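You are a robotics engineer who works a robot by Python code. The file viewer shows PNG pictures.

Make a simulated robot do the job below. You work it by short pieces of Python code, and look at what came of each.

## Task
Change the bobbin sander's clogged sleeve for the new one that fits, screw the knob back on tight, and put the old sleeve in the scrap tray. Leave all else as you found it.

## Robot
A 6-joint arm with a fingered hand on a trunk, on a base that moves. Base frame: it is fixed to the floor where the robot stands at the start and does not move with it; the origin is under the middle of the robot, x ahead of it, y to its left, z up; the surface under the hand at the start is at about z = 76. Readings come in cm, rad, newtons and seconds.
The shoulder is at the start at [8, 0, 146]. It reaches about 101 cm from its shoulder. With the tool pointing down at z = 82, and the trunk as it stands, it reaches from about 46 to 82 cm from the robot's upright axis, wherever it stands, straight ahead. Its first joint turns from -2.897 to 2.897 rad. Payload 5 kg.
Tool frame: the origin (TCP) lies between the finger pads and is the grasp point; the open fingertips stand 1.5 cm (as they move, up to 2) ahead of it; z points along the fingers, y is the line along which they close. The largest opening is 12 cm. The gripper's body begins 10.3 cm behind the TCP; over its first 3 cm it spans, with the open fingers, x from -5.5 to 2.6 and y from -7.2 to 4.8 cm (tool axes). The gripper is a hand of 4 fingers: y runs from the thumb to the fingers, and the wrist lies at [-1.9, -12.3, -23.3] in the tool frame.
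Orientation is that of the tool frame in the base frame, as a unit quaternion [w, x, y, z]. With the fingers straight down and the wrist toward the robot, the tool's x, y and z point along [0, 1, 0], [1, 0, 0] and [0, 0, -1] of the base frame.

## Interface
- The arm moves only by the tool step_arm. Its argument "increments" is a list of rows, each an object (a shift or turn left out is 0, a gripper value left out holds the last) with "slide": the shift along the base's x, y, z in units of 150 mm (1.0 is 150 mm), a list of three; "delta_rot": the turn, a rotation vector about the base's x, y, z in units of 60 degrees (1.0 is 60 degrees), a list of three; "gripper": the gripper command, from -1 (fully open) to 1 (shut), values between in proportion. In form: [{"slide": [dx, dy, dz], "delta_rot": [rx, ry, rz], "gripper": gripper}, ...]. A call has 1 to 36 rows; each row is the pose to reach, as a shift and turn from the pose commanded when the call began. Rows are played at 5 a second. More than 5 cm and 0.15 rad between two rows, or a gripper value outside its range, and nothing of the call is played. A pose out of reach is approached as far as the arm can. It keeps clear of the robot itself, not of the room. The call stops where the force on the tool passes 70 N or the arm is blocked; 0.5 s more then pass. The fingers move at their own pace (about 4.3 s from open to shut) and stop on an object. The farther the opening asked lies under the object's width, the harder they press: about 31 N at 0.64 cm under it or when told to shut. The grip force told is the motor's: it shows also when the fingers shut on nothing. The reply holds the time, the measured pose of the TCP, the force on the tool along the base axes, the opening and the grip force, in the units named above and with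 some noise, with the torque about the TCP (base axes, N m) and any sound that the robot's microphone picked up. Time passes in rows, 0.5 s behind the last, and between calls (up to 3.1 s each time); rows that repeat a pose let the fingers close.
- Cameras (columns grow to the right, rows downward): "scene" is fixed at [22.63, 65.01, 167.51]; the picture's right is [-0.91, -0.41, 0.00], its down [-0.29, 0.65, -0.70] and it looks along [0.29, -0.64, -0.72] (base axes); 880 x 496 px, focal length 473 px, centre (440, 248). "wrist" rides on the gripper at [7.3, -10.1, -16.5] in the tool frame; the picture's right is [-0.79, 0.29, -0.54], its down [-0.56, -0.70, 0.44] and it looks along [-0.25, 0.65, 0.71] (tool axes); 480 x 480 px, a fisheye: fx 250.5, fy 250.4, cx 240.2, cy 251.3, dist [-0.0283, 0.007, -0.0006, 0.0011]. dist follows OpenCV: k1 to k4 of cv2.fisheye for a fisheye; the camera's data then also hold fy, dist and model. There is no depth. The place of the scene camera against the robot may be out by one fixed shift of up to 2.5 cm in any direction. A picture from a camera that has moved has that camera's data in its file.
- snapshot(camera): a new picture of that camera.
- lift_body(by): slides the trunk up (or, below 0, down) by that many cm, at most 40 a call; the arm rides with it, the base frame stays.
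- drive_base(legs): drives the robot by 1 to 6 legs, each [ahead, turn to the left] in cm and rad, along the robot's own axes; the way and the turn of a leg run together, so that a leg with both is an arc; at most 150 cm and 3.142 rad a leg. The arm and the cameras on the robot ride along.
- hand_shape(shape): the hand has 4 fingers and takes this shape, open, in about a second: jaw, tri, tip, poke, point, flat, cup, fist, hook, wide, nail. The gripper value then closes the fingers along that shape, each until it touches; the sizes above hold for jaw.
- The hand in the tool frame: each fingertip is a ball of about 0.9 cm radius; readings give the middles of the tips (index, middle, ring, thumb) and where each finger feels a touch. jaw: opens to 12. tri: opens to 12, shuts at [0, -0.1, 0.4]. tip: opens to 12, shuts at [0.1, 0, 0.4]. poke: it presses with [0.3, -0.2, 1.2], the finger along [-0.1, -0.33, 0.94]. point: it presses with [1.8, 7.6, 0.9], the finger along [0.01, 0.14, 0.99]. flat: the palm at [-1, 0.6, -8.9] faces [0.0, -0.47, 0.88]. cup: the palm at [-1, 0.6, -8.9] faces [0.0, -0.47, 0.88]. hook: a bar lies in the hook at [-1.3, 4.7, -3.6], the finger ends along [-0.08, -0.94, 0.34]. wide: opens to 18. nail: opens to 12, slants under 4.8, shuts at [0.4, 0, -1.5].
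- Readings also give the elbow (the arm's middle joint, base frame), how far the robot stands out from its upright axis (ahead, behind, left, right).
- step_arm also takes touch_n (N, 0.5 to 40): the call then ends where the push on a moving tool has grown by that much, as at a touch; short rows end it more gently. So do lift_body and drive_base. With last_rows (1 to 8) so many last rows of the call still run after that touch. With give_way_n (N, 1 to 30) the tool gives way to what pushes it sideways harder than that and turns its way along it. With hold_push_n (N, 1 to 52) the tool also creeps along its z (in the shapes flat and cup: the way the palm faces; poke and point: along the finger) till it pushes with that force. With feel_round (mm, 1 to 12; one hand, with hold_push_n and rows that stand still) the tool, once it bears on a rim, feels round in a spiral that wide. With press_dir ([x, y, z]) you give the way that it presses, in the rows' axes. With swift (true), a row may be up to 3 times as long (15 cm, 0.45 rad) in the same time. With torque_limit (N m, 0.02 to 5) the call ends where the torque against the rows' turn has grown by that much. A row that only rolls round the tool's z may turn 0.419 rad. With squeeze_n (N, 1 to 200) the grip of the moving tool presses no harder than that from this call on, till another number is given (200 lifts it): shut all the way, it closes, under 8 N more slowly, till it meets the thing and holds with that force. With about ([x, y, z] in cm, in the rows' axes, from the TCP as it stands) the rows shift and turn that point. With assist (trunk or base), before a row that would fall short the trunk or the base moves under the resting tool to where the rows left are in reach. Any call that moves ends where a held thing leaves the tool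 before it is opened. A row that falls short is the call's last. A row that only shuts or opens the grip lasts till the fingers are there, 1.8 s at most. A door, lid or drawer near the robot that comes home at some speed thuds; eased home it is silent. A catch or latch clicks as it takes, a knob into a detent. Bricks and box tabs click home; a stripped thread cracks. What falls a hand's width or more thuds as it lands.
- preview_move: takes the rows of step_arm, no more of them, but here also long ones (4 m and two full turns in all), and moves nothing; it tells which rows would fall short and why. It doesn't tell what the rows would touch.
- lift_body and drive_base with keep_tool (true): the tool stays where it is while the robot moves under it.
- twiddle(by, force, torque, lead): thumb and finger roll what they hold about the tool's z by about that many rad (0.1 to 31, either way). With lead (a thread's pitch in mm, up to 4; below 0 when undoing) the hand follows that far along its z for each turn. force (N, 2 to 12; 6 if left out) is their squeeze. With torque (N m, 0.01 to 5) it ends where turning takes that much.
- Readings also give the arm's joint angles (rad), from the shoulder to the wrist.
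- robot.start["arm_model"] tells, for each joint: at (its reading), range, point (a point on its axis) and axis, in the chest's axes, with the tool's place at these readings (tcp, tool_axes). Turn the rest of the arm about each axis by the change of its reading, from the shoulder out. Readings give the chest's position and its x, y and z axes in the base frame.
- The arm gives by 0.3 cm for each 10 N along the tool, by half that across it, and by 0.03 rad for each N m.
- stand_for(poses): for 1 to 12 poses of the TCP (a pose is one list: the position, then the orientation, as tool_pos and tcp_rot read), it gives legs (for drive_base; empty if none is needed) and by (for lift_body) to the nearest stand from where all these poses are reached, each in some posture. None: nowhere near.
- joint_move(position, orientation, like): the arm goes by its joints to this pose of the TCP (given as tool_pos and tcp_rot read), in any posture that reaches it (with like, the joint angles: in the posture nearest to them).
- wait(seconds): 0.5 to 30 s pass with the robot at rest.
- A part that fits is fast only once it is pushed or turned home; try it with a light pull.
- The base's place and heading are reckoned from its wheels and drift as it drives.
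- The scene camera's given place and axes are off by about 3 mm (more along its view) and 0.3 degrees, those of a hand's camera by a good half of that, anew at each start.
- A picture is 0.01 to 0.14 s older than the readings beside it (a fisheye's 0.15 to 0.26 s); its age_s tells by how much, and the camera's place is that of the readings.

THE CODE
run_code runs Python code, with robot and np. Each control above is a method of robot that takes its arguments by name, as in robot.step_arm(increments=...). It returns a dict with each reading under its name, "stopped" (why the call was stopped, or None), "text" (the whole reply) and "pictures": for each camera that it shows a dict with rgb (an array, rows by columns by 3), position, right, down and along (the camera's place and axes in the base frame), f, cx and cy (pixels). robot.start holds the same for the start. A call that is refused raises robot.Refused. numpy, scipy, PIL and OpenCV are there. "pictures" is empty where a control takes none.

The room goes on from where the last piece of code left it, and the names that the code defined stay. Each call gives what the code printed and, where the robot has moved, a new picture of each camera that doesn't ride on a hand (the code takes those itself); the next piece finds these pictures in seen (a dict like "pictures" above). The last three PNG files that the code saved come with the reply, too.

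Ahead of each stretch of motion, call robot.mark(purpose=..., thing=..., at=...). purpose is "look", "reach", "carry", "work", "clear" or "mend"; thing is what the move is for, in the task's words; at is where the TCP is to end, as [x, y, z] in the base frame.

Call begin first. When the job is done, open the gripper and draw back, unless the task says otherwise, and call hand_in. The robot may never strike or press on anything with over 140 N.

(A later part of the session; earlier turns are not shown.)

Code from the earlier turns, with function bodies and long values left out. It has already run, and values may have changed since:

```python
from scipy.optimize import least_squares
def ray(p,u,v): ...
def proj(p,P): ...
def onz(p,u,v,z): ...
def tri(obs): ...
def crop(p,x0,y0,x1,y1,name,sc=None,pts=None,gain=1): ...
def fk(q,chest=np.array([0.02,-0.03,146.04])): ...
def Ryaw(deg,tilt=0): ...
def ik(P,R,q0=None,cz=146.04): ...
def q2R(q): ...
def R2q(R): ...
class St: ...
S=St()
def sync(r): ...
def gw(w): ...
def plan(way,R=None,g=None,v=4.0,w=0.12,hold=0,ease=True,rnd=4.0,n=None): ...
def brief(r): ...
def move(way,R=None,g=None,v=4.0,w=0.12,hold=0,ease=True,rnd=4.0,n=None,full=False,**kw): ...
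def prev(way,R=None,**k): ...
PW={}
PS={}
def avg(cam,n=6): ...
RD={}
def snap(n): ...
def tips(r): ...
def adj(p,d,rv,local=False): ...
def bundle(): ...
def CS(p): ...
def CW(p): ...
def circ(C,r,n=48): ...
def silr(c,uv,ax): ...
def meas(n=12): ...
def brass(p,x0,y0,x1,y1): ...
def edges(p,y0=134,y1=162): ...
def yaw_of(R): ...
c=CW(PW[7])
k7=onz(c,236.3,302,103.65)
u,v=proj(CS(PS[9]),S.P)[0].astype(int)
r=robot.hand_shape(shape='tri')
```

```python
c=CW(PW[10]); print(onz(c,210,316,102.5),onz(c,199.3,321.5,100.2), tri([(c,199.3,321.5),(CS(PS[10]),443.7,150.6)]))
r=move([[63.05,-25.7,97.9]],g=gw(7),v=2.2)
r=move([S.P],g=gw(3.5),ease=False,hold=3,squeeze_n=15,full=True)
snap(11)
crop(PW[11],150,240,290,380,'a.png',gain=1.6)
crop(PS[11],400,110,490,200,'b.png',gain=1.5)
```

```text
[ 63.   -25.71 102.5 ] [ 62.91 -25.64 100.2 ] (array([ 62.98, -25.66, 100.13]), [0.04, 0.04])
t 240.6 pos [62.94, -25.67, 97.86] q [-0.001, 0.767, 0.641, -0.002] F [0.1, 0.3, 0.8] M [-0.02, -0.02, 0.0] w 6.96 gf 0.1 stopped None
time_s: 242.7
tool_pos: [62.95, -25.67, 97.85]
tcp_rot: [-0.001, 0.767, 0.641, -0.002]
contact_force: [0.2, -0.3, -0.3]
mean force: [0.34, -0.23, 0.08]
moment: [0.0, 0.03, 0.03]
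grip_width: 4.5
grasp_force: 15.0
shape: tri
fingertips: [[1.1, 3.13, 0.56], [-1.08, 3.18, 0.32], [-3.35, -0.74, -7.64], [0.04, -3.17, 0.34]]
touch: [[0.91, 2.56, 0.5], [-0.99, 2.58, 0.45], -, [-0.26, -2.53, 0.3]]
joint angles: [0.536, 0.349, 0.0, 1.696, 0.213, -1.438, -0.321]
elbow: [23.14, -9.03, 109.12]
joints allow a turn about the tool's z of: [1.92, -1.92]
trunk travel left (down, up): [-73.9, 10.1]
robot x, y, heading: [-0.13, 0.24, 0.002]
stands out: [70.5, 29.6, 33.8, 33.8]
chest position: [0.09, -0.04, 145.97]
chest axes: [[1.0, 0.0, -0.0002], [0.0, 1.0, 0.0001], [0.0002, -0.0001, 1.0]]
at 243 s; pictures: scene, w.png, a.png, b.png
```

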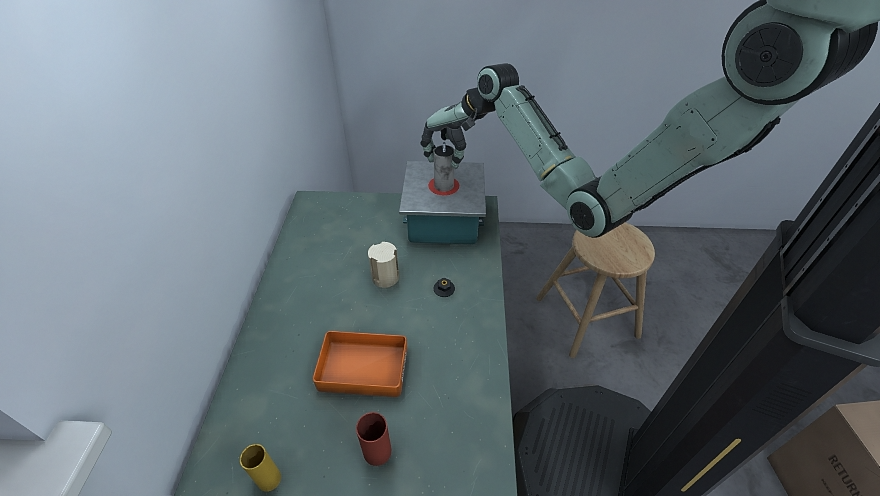

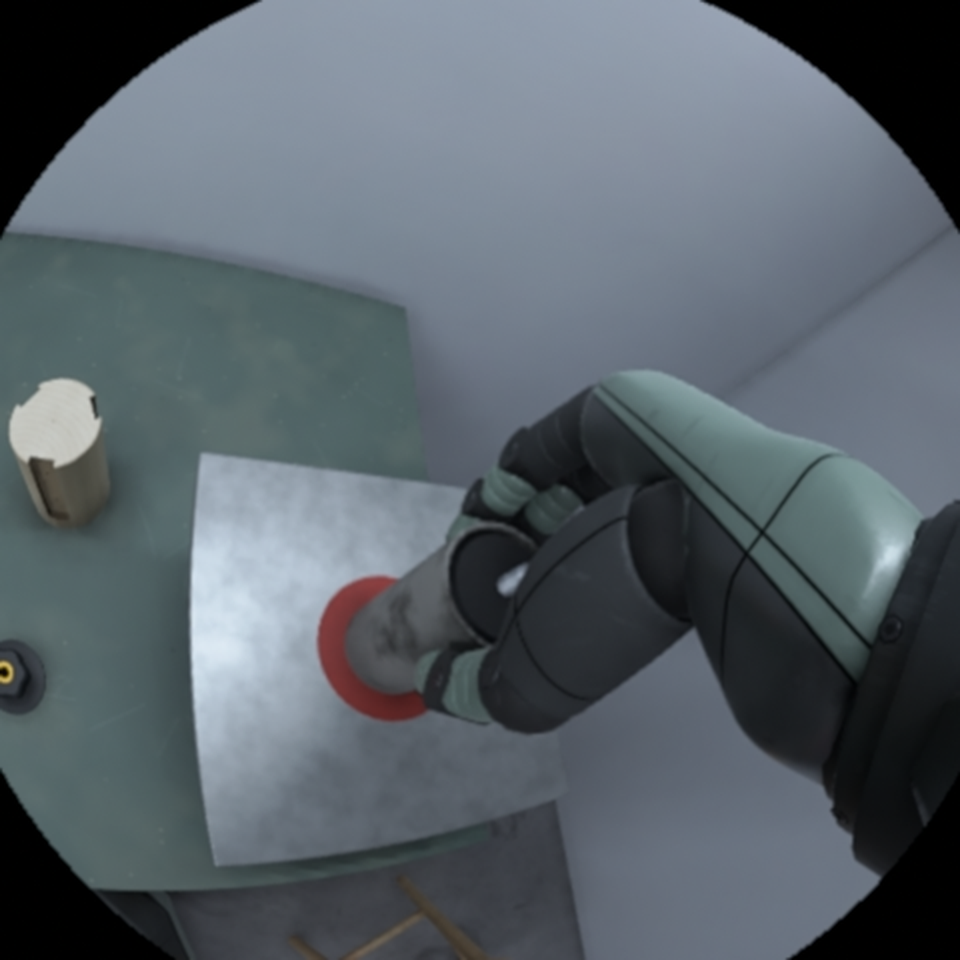

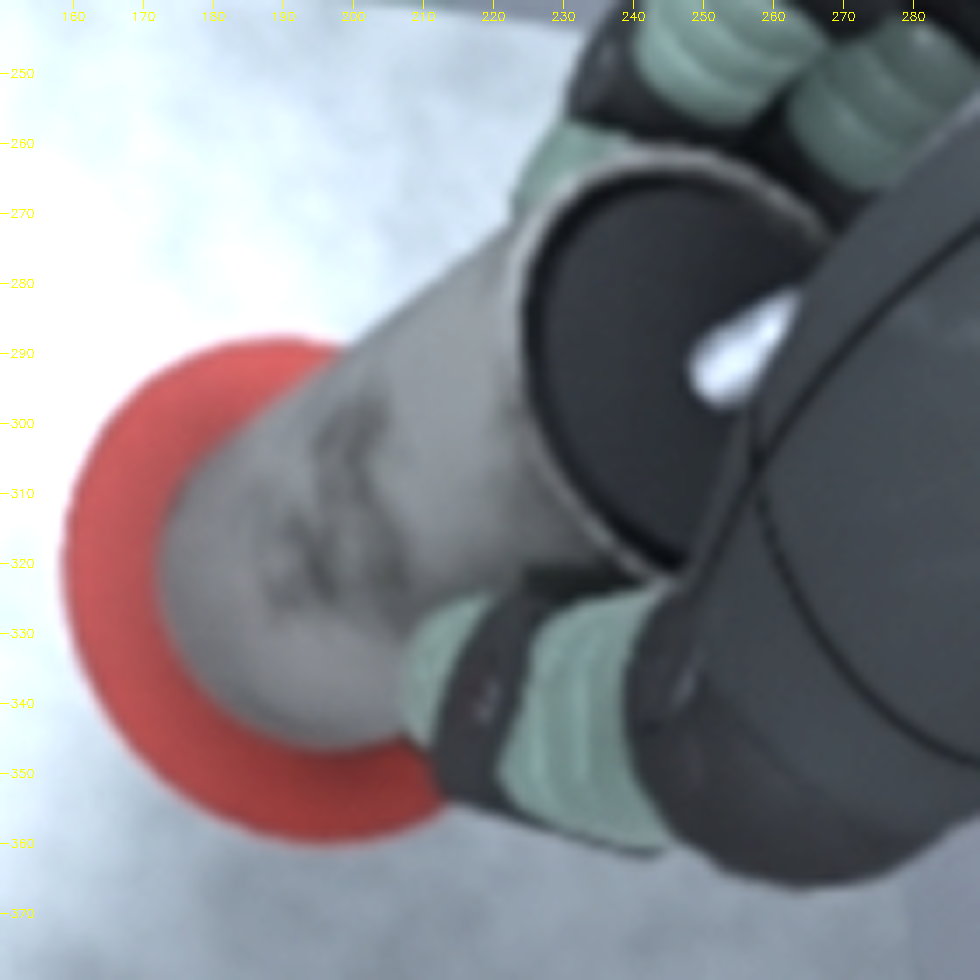

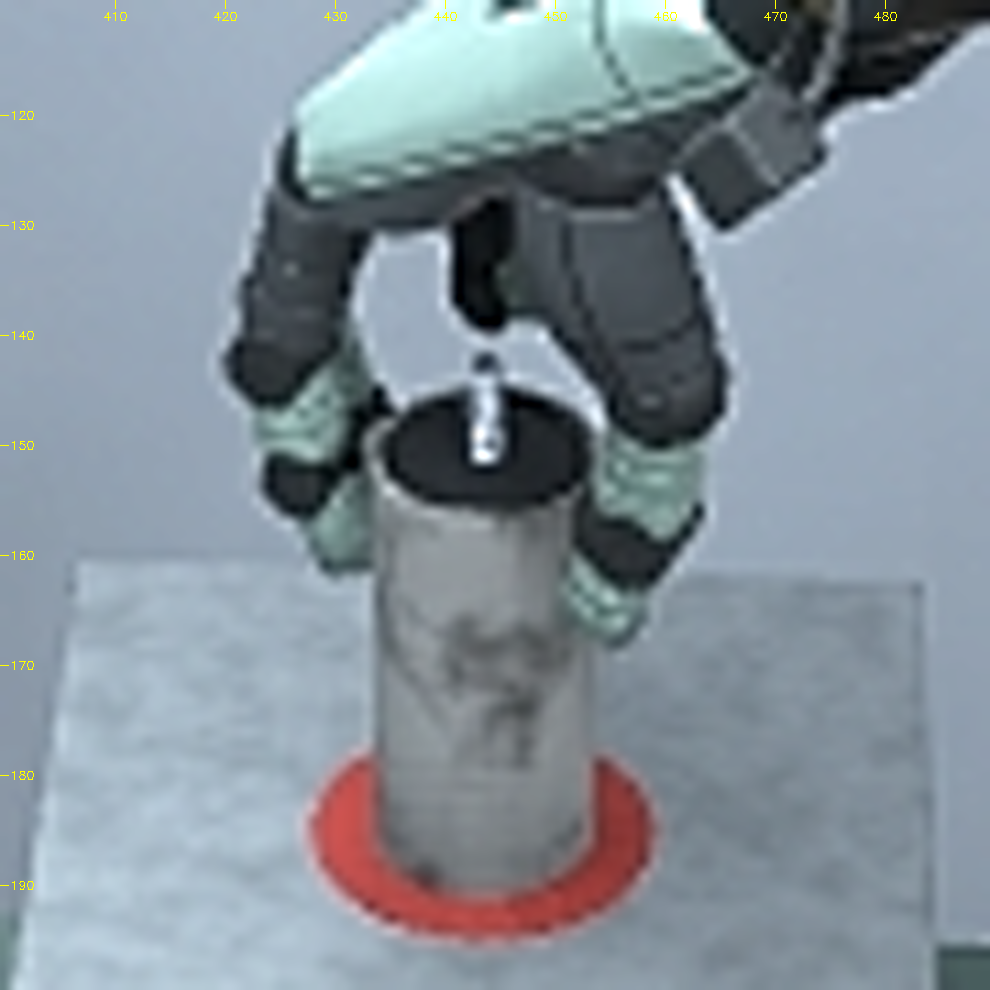

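```python
S.P=np.array([62.95,-25.67,97.85]); AX=S.P[:2].copy()
robot.mark(purpose='work',thing='old clogged sleeve',at=[62.95,-25.67,114.3])
r=move([S.P+[0,0,16.5]],v=1.6,touch_n=18,full=True)
snap(12)
crop(PW[12],130,240,290,400,'a.png',gain=1.6)
crop(PS[12],390,60,500,200,'b.png',gain=1.5)
```

```text
time_s: 249.9
tool_pos: [63.18, -25.68, 114.51]
tcp_rot: [0.0, 0.767, 0.641, -0.001]
contact_force: [-0.3, -0.7, -0.7]
moment: [0.02, 0.01, 0.01]
grip_width: 4.4
grasp_force: 14.7
shape: tri
fingertips: [[1.1, 3.13, 0.56], [-1.17, 3.19, 0.55], [-3.33, -0.54, -7.75], [0.08, -3.12, 0.46]]
touch: [[0.97, 2.52, 0.54], [-1.04, 2.53, 0.48], -, [-0.11, -2.45, 0.35]]
joint angles: [0.536, 0.571, 0.0, 1.89, 0.218, -1.841, -0.232]
elbow: [29.84, -12.66, 113.78]
joints allow a turn about the tool's z of: [1.222, -0.873]
trunk travel left (down, up): [-73.9, 10.1]
robot x, y, heading: [-0.13, 0.24, 0.002]
stands out: [70.5, 29.6, 33.8, 33.8]
chest position: [0.08, -0.04, 145.97]
chest axes: [[1.0, 0.0, -0.0001], [0.0, 1.0, 0.0001], [0.0001, -0.0001, 1.0]]
at 250 s; pictures: scene, w.png, a.png, b.png
```

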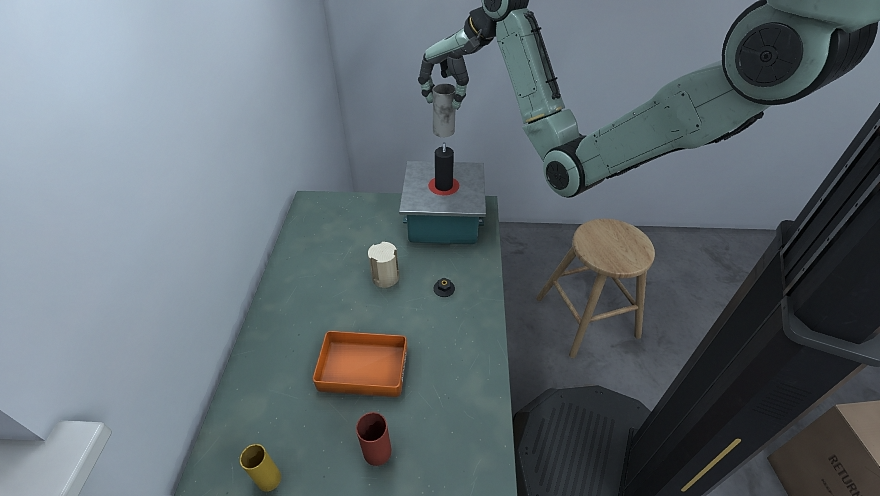

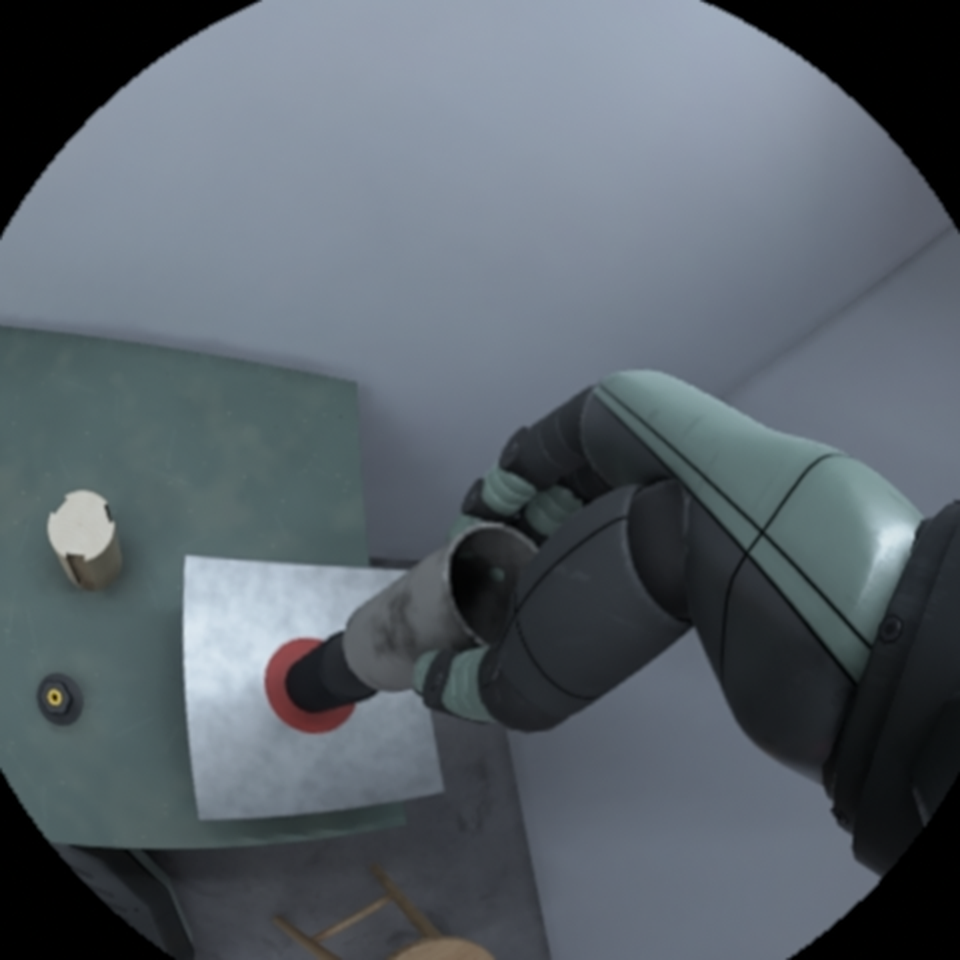

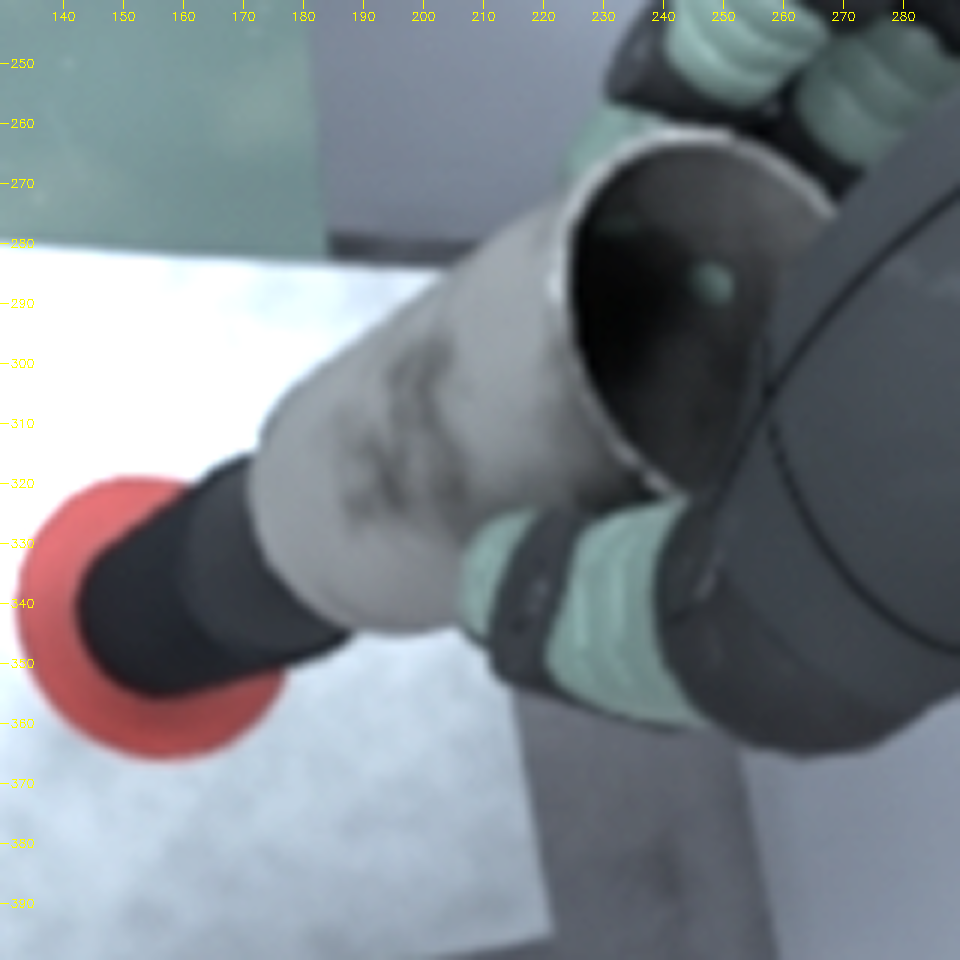

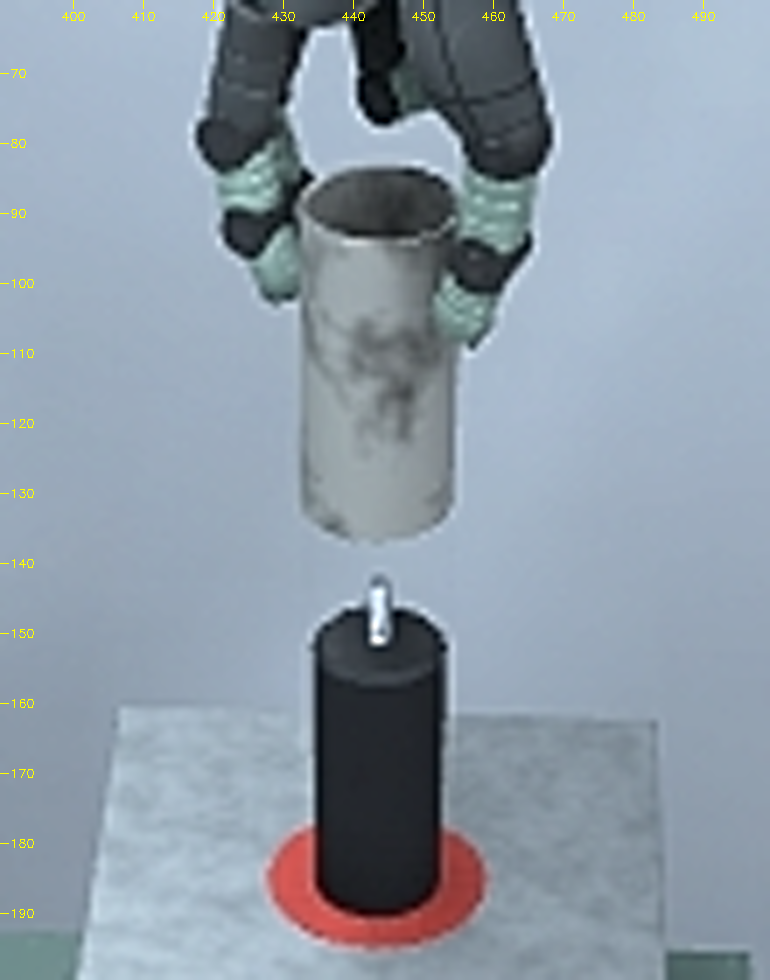

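```python
cs=CS(PS[12]); TR=np.array([onz(cs,*uv,80.3) for uv in [(326.5,331),(407.5,335.5),(401.5,387),(312.5,380.5)]]); print(TR,TR.mean(0))
tc=TR.mean(0)
robot.mark(purpose='carry',thing='old clogged sleeve',at=[float(tc[0]),float(tc[1]),85])
r=move([[62.5,-15,114],[tc[0],tc[1],103],[tc[0],tc[1],86.5]],Ryaw(5),rnd=12,v=3.6)
r=move([[tc[0],tc[1],84.2]],v=0.3,ease=False,touch_n=2.5,full=True)
snap(13)
u,v=proj(CS(PS[13]),S.P)[0].astype(int)
crop(PS[13],u-70,v-55,u+70,v+75,'b.png',gain=1.3)
```

```text
[[70.31 22.06 80.3 ]
 [53.37 15.8  80.3 ]
 [48.92 27.28 80.3 ]
 [66.16 33.4  80.3 ]] [59.69 24.64 80.3 ]
t 255.2 pos [59.9, 24.78, 86.49] q [0.001, 0.678, 0.735, -0.001] F [0.6, -0.1, 0.2] M [0.01, 0.01, -0.03] w 4.36 gf 15.6 stopped None
time_s: 257.2
tool_pos: [59.77, 24.73, 85.03]
tcp_rot: [0.002, 0.678, 0.735, -0.002]
contact_force: [0.0, -0.1, 1.8]
moment: [0.01, 0.02, 0.01]
grip_width: 4.43
grasp_force: 15.4
shape: tri
fingertips: [[1.1, 3.13, 0.56], [-1.17, 3.19, 0.55], [-3.33, -0.54, -7.75], [0.07, -3.25, 0.3]]
touch: [[0.83, 2.5, 0.41], [-1.07, 2.55, 0.56], -, [-0.19, -2.51, 0.26]]
joint angles: [-0.503, 0.182, 0.0, 1.553, -0.276, -1.147, 0.459]
elbow: [17.96, 5.41, 106.86]
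joints allow a turn about the tool's z of: [1.92, -2.269]
trunk travel left (down, up): [-73.9, 10.1]
robot x, y, heading: [-0.13, 0.24, 0.002]
stands out: [67.6, 29.6, 33.8, 33.8]
chest position: [0.06, -0.02, 145.96]
chest axes: [[1.0, 0.0, 0.0001], [0.0, 1.0, 0.0], [-0.0001, 0.0, 1.0]]
stopped in row 8: the force on the tool changed by as much as was asked; the commanded pose now lies on the row's line, as far along as the tool got
at 257 s; pictures: scene, w.png, b.png
```

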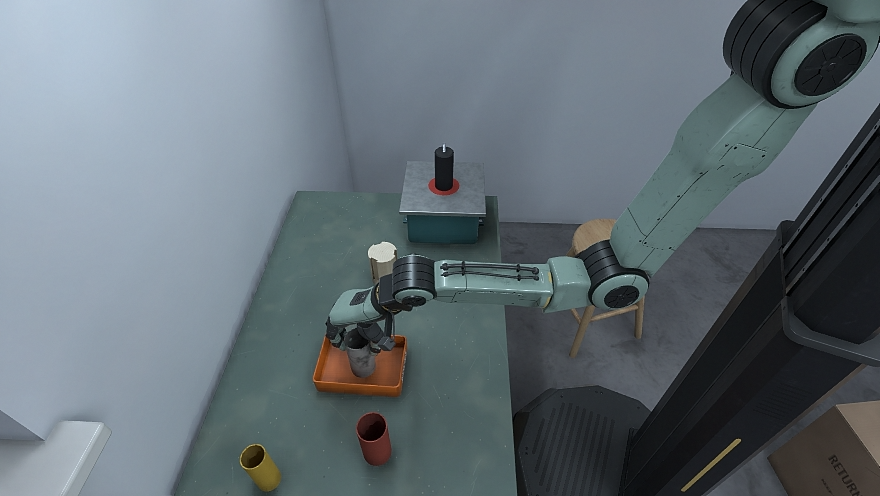

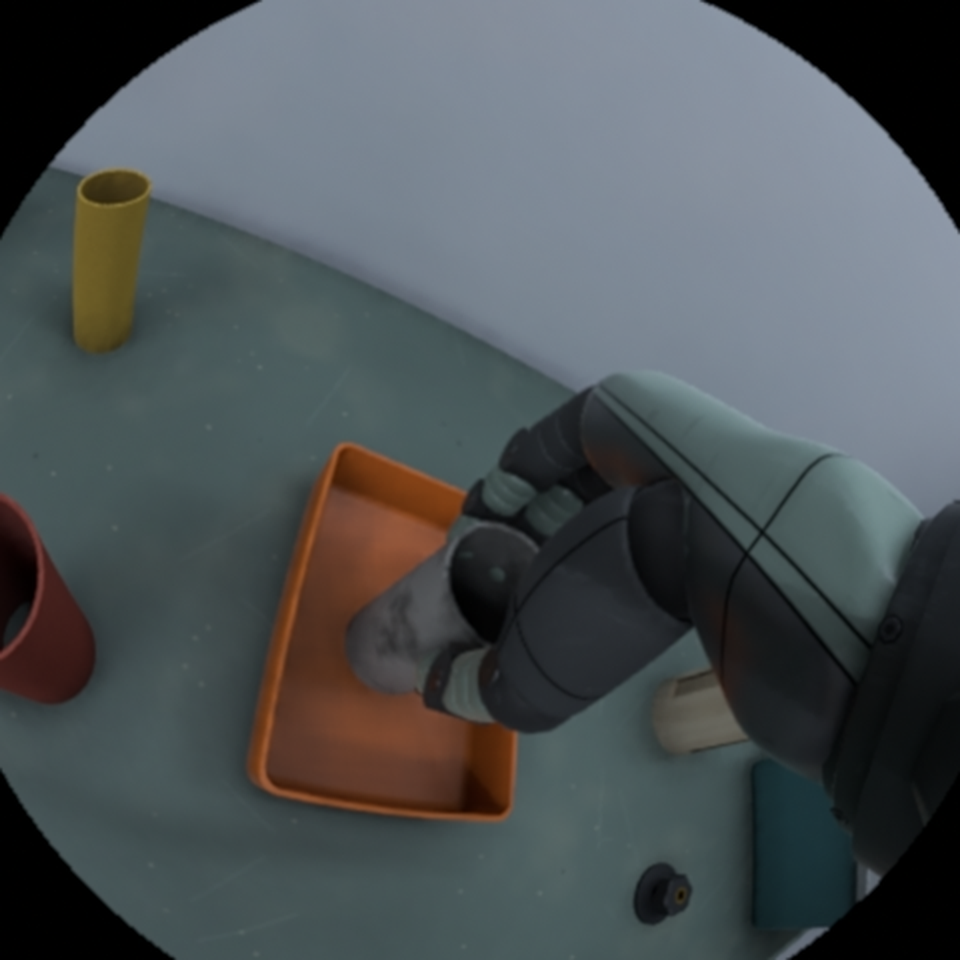

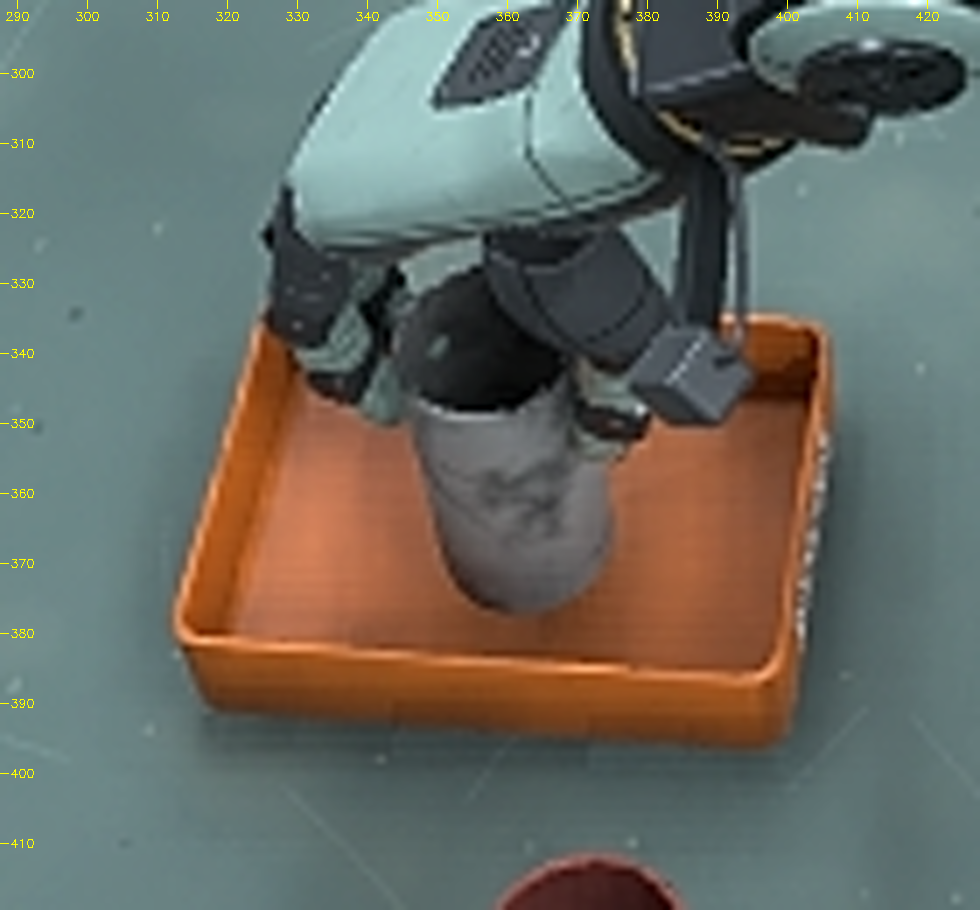

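```python
robot.mark(purpose='clear',thing='old clogged sleeve',at=[59.8,24.7,85])
r=move([S.P],g=gw(8),ease=False)
robot.mark(purpose='reach',thing='new red sleeve that fits',at=[48.25,39.25,84.8])
r=move([S.P+[0,0,9],[48.25,39.25,94],[48.25,39.25,91]],Ryaw(20),g=gw(9),rnd=4,v=3)
snap(14)
c=CW(PW[14]);pts=np.r_[circ([48.25,39.25,87.1],2.65),circ([48.25,39.25,76],2.65)]
crop(PW[14],140,260,260,380,'a.png',gain=1.6,pts=proj(c,pts))
```

```text
t 258.8 pos [59.77, 24.73, 85.01] q [0.001, 0.678, 0.735, -0.001] F [-0.3, 0.0, -0.2] M [0.0, 0.02, 0.01] w 8.13 gf 0.2 stopped None
t 261.7 pos [48.28, 39.16, 91.06] q [-0.001, 0.572, 0.82, 0.002] F [0.6, -0.1, -0.2] M [0.02, -0.05, 0.03] w 9.25 gf 0.0 stopped None
at 262 s; pictures: scene, w.png, a.png
```

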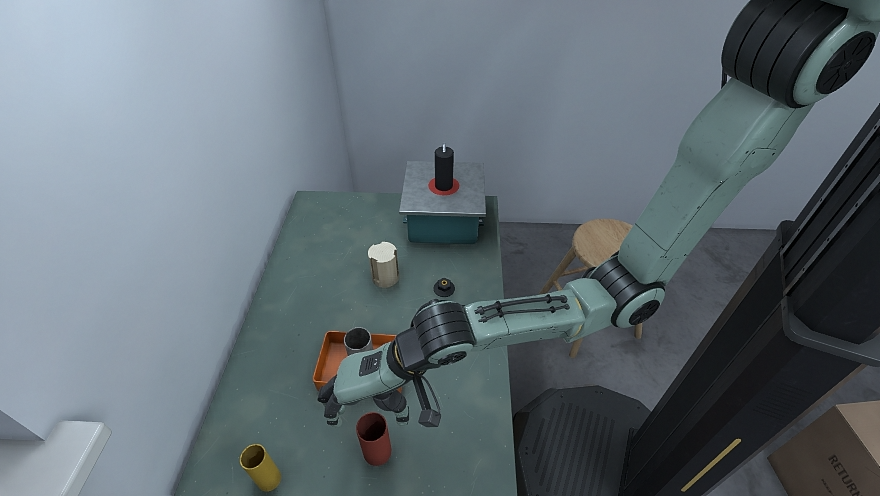

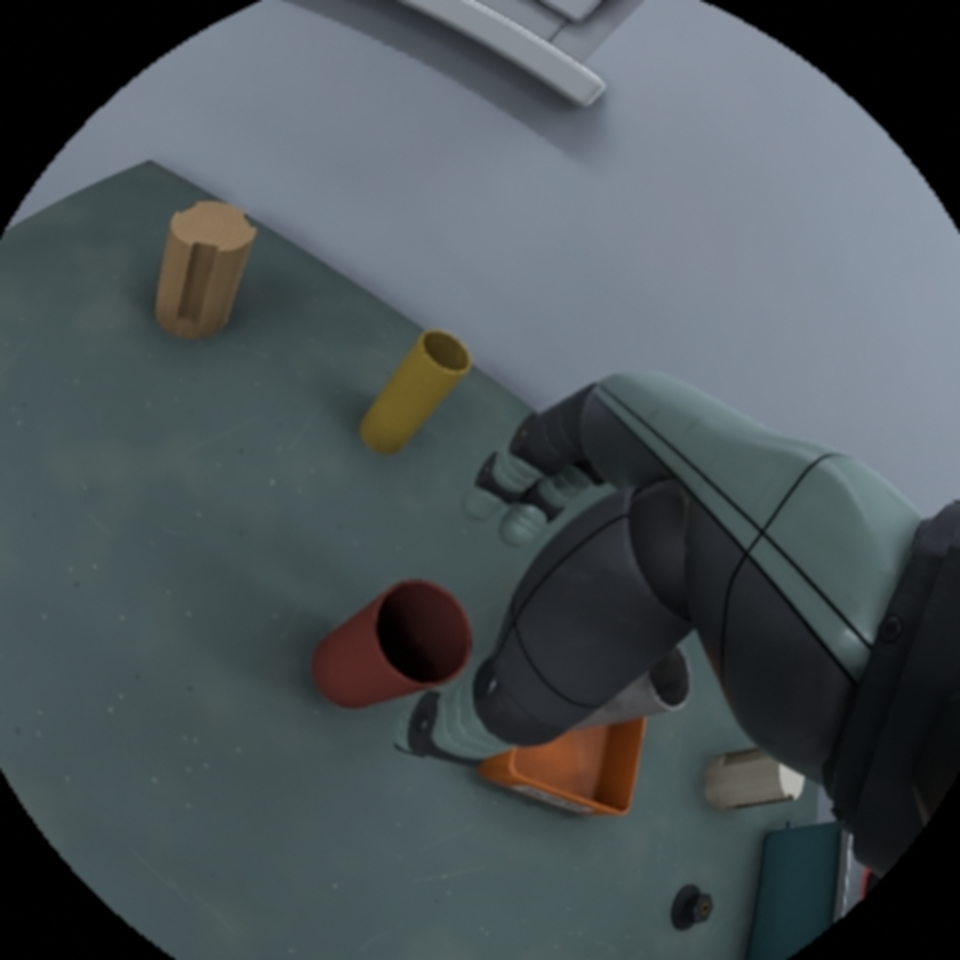

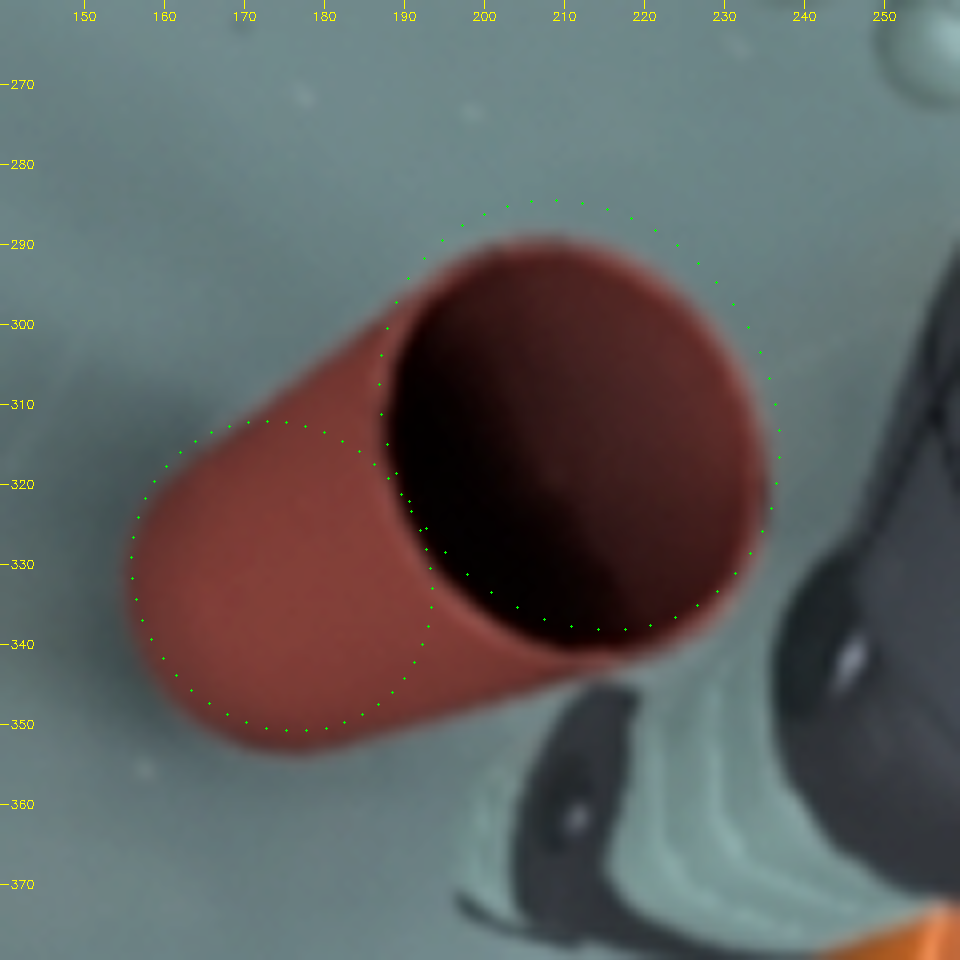

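```python
def fitcirc(c,uvs,z):
    P=np.array([onz(c,*uv,z)[:2] for uv in uvs])
    s=least_squares(lambda x:np.linalg.norm(P-x[:2],axis=1)-x[2],[*P.mean(0),2.6]); return s.x
e=fitcirc(c,[(207,288.8),(220,292),(230,301),(235.7,319),(232,333),(222,341.3),(214,343),(199,338),(189,325),(186,312),(190,297)],87.1); print(e)
RP=np.array([e[0]+.03,e[1],84.75])
r=move([RP+[0,0,3.5],RP],g=gw(7),v=1.8,rnd=1.5)
r=move([S.P],g=gw(3.5),ease=False,hold=2,squeeze_n=15,full=True)
snap(15)
crop(PW[15],150,240,290,380,'a.png',gain=1.6)
```

```text
[47.84 39.03  2.64]
t 263.2 pos [47.98, 38.93, 84.7] q [-0.001, 0.572, 0.82, 0.002] F [0.4, 0.1, -0.4] M [0.01, -0.02, 0.01] w 7.03 gf 0.1 stopped None
time_s: 265.1
tool_pos: [47.98, 38.94, 84.7]
tcp_rot: [0.0, 0.572, 0.82, 0.003]
contact_force: [-0.2, -0.3, -0.5]
mean force: [0.1, 0.12, 0.18]
moment: [0.03, -0.03, 0.01]
grip_width: 4.49
grasp_force: 15.3
shape: tri
fingertips: [[1.17, 3.07, 0.53], [-1.04, 2.92, 0.59], [-3.25, -0.76, -7.44], [0.06, -3.24, 0.26]]
touch: [[1.03, 2.46, 0.49], [-0.84, 2.46, 0.46], -, [0.18, -2.46, 0.35]]
joint angles: [-0.845, 0.143, 0.0, 1.593, -0.311, -1.162, 0.534]
elbow: [14.29, 7.19, 106.34]
joints allow a turn about the tool's z of: [1.92, -2.443]
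trunk travel left (down, up): [-73.9, 10.1]
robot x, y, heading: [-0.13, 0.24, 0.002]
stands out: [55.8, 29.6, 43.5, 33.8]
chest position: [0.08, -0.0, 145.97]
chest axes: [[1.0, 0.0, 0.0], [0.0, 1.0, -0.0001], [0.0, 0.0001, 1.0]]
at 265 s; pictures: scene, w.png, a.png
```

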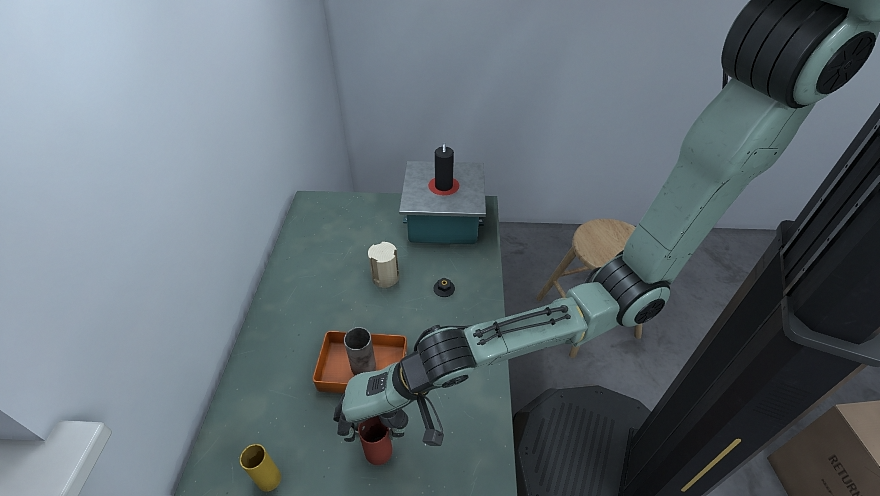

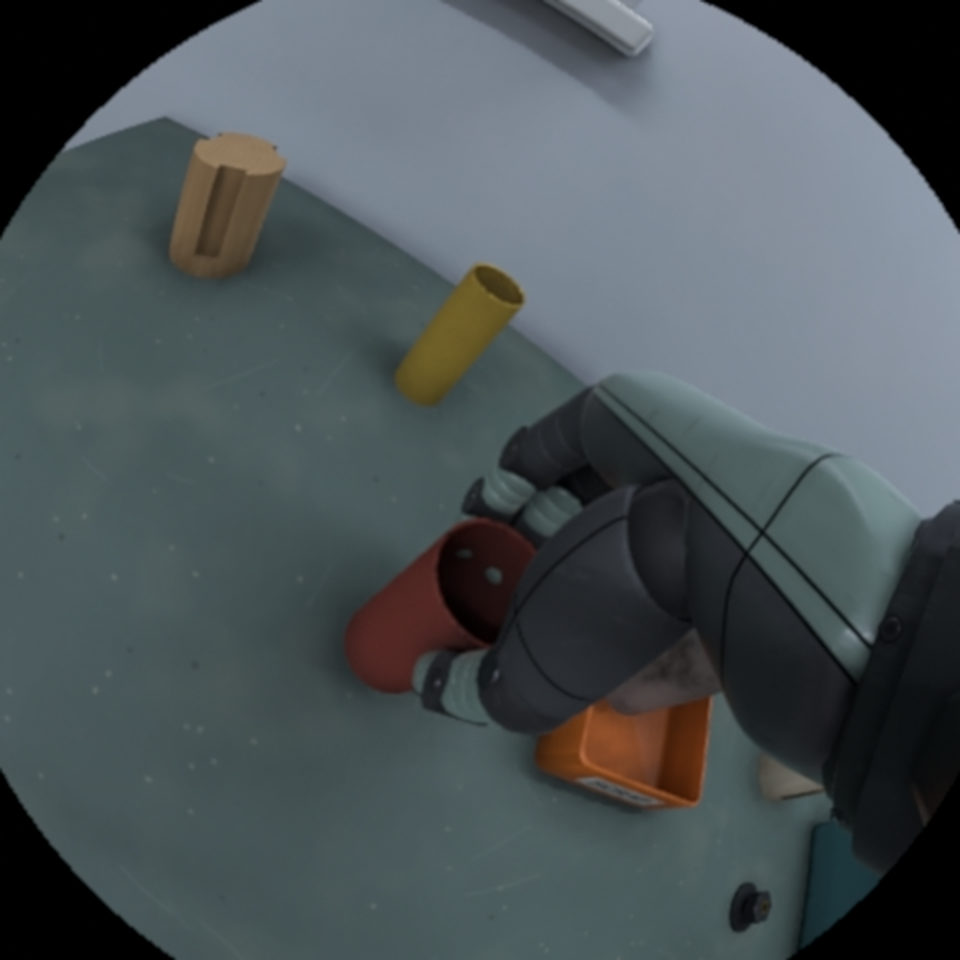

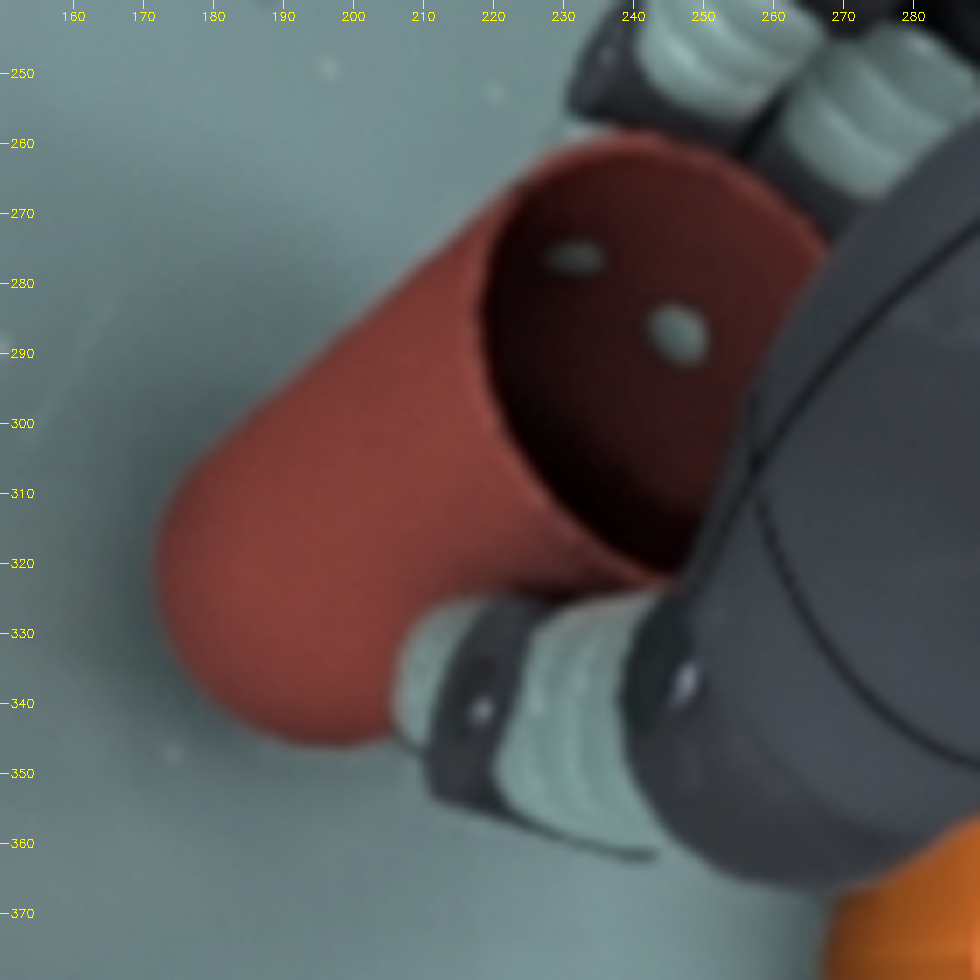

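```python
S.P=np.array([47.95,38.96,84.72])
way=[S.P+[0,0,18],[61,-3,112],[63.0,-25.67,114.4]]
t=robot.preview_move(increments=plan(way,Ryaw(-10),rnd=10,v=3.6)[0])['text']; print(t)
if t.startswith('every'):
    robot.mark(purpose='carry',thing='new red sleeve that fits',at=[62.95,-25.67,97.85])
    r=move(way,Ryaw(-10),rnd=10,v=3.6,full=True)
    snap(16)
    crop(PW[16],130,240,290,400,'a.png',gain=1.6)
    crop(PS[16],390,60,500,200,'b.png',gain=1.5)
```

```text
every row is in reach
fingertips at the last pose, as now bent (base frame): [[66.3, -25.1, 113.9], [65.7, -27.3, 113.9], [61.7, -28.8, 121.9], [59.8, -25.0, 114.1]]
time_s: 271.8
tool_pos: [63.02, -25.7, 114.4]
tcp_rot: [-0.002, 0.764, 0.646, 0.003]
contact_force: [0.6, 0.7, -0.1]
moment: [-0.05, 0.03, 0.02]
grip_width: 4.49
grasp_force: 14.7
shape: tri
fingertips: [[1.06, 3.11, 0.51], [-1.21, 3.05, 0.48], [-3.24, -0.51, -7.76], [-0.16, -3.31, 0.3]]
touch: [[1.01, 2.49, 0.51], [-0.96, 2.4, 0.49], -, [0.13, -2.62, 0.36]]
joint angles: [0.545, 0.571, 0.0, 1.888, 0.236, -1.84, -0.239]
elbow: [29.49, -12.78, 113.89]
joints allow a turn about the tool's z of: [1.222, -0.873]
trunk travel left (down, up): [-73.9, 10.1]
robot x, y, heading: [-0.13, 0.24, 0.002]
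stands out: [70.4, 29.6, 33.8, 33.8]
chest position: [0.08, -0.03, 145.97]
chest axes: [[1.0, 0.0, -0.0001], [0.0, 1.0, 0.0001], [0.0001, -0.0001, 1.0]]
at 272 s; pictures: scene, w.png, a.png, b.png
```

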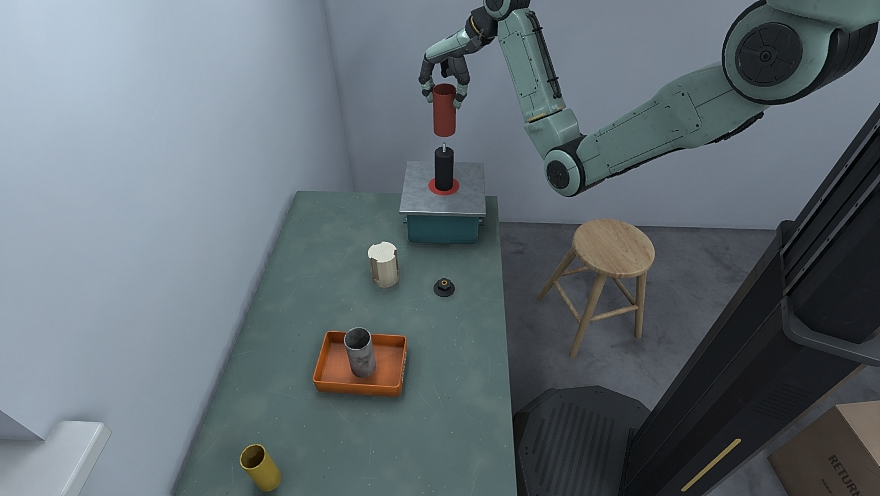

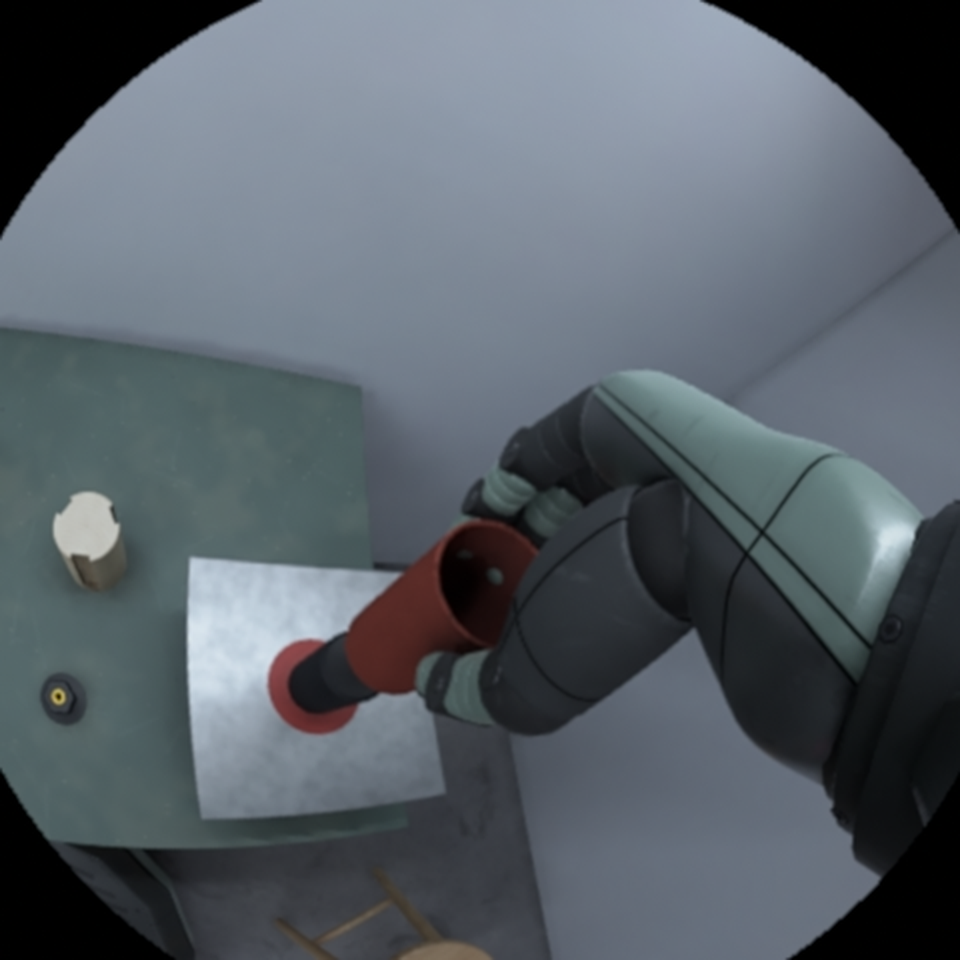

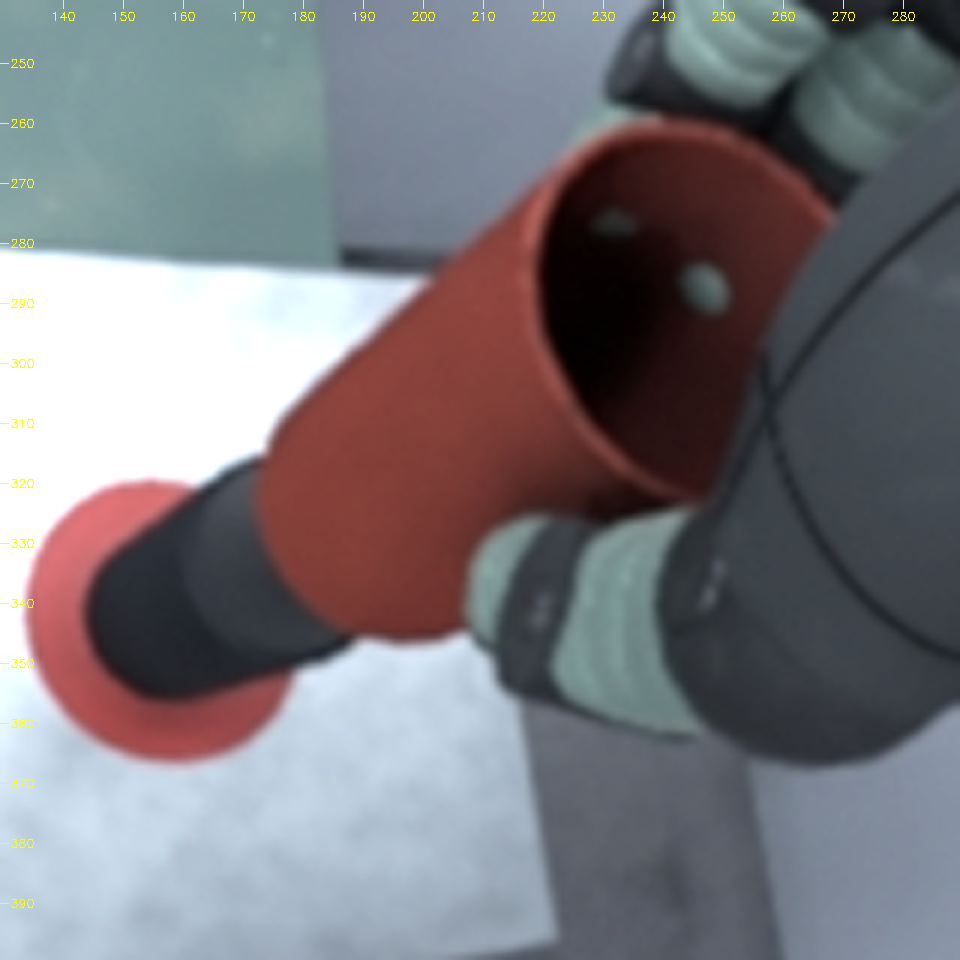

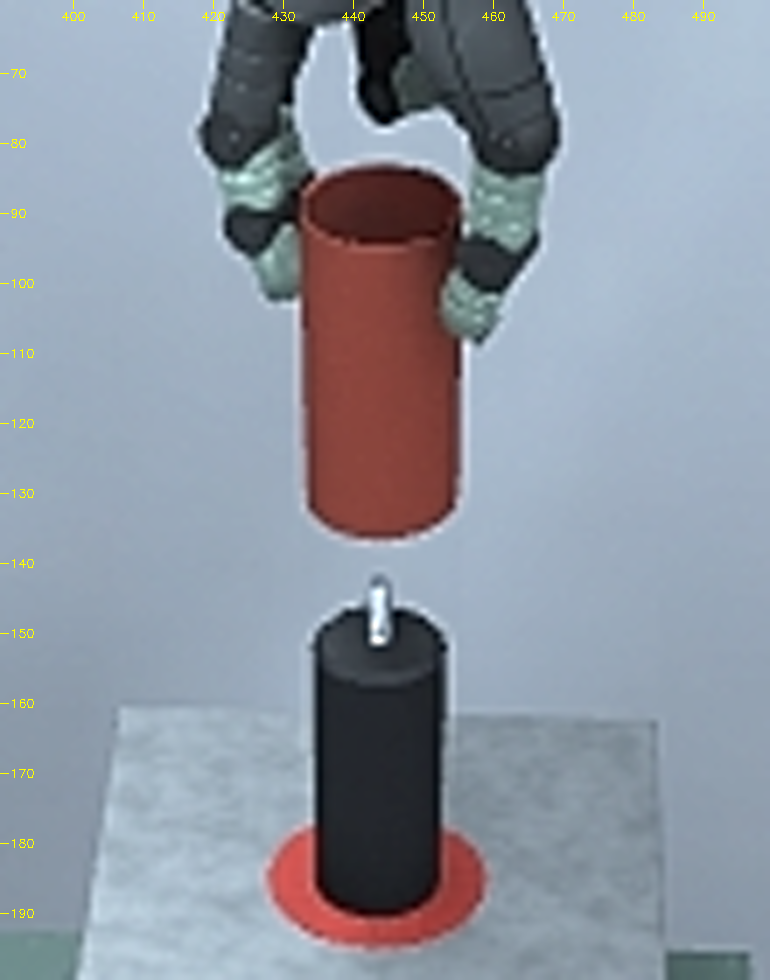

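```python
def toolcam(k):
    r=RD[k]; R=q2R(r['tcp_rot']); c=CW(PW[k]); q=dict(c)
    q['position']=np.array([7.27,-10.06,-16.43])+R.T@(c['position']-PW[k]['position'])
    for n in ['right','down','along']: q[n]=R.T@c[n]
    return q
for k in [11,12,15,16]: print(k,np.array([toolcam(k)[n] for n in ['right','down','along']]).ravel()*100)
TC=toolcam(11)
def fitr(c,uvs,z,rad):
    P=np.array([onz(c,*uv,z)[:2] for uv in uvs])
    s=least_squares(lambda x:np.linalg.norm(P-x[:2],axis=1)-rad,[0,0]); return s.x
t11=[(222.3,283),(226,271),(233,263.5),(245,260.5),(256,263),(265,269.5),(225,300),(231,313),(241,322)]
b11=[(172,322),(174.5,311),(174.5,333),(180,340.5),(188,345),(196,346.7),(205,345.5)]
t16=[(216,283),(221,268),(228,261.5),(240,258.5),(252,261),(262,268),(268,275),(218.5,298),(225,311),(238,321.5)]
b16=[(172,323),(174.5,312),(174,333),(180,340.5),(188,345),(197,346.7),(206,345.5)]
for n,uv,z in [('t11',t11,-2.35),('b11',b11,8.7),('t16',t16,-2.35),('b16',b16,8.7)]: print(n,fitcirc(TC,uv,z),fitr(TC,uv,z,2.63))
```

```text
11 [-78.9   28.57 -54.4  -55.85 -70.23  44.14 -25.6   65.22  71.37]
12 [-78.78  28.82 -54.44 -56.06 -70.15  44.   -25.52  65.17  71.43]
15 [-78.98  28.79 -54.15 -55.81 -70.35  43.99 -25.43  64.97  71.64]
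16 [-78.6   28.68 -54.76 -56.17 -70.14  43.88 -25.82  65.25  71.24]
t11 [-0.11  0.11  2.69] [-0.03  0.11]
b11 [-0.08  0.11  2.67] [-0.07  0.06]
t16 [0.32 0.01 2.71] [0.41 0.03]
b16 [-0.1   0.08  2.66] [-0.09  0.04]
at 272 s; pictures: none, as the robot has not moved
```

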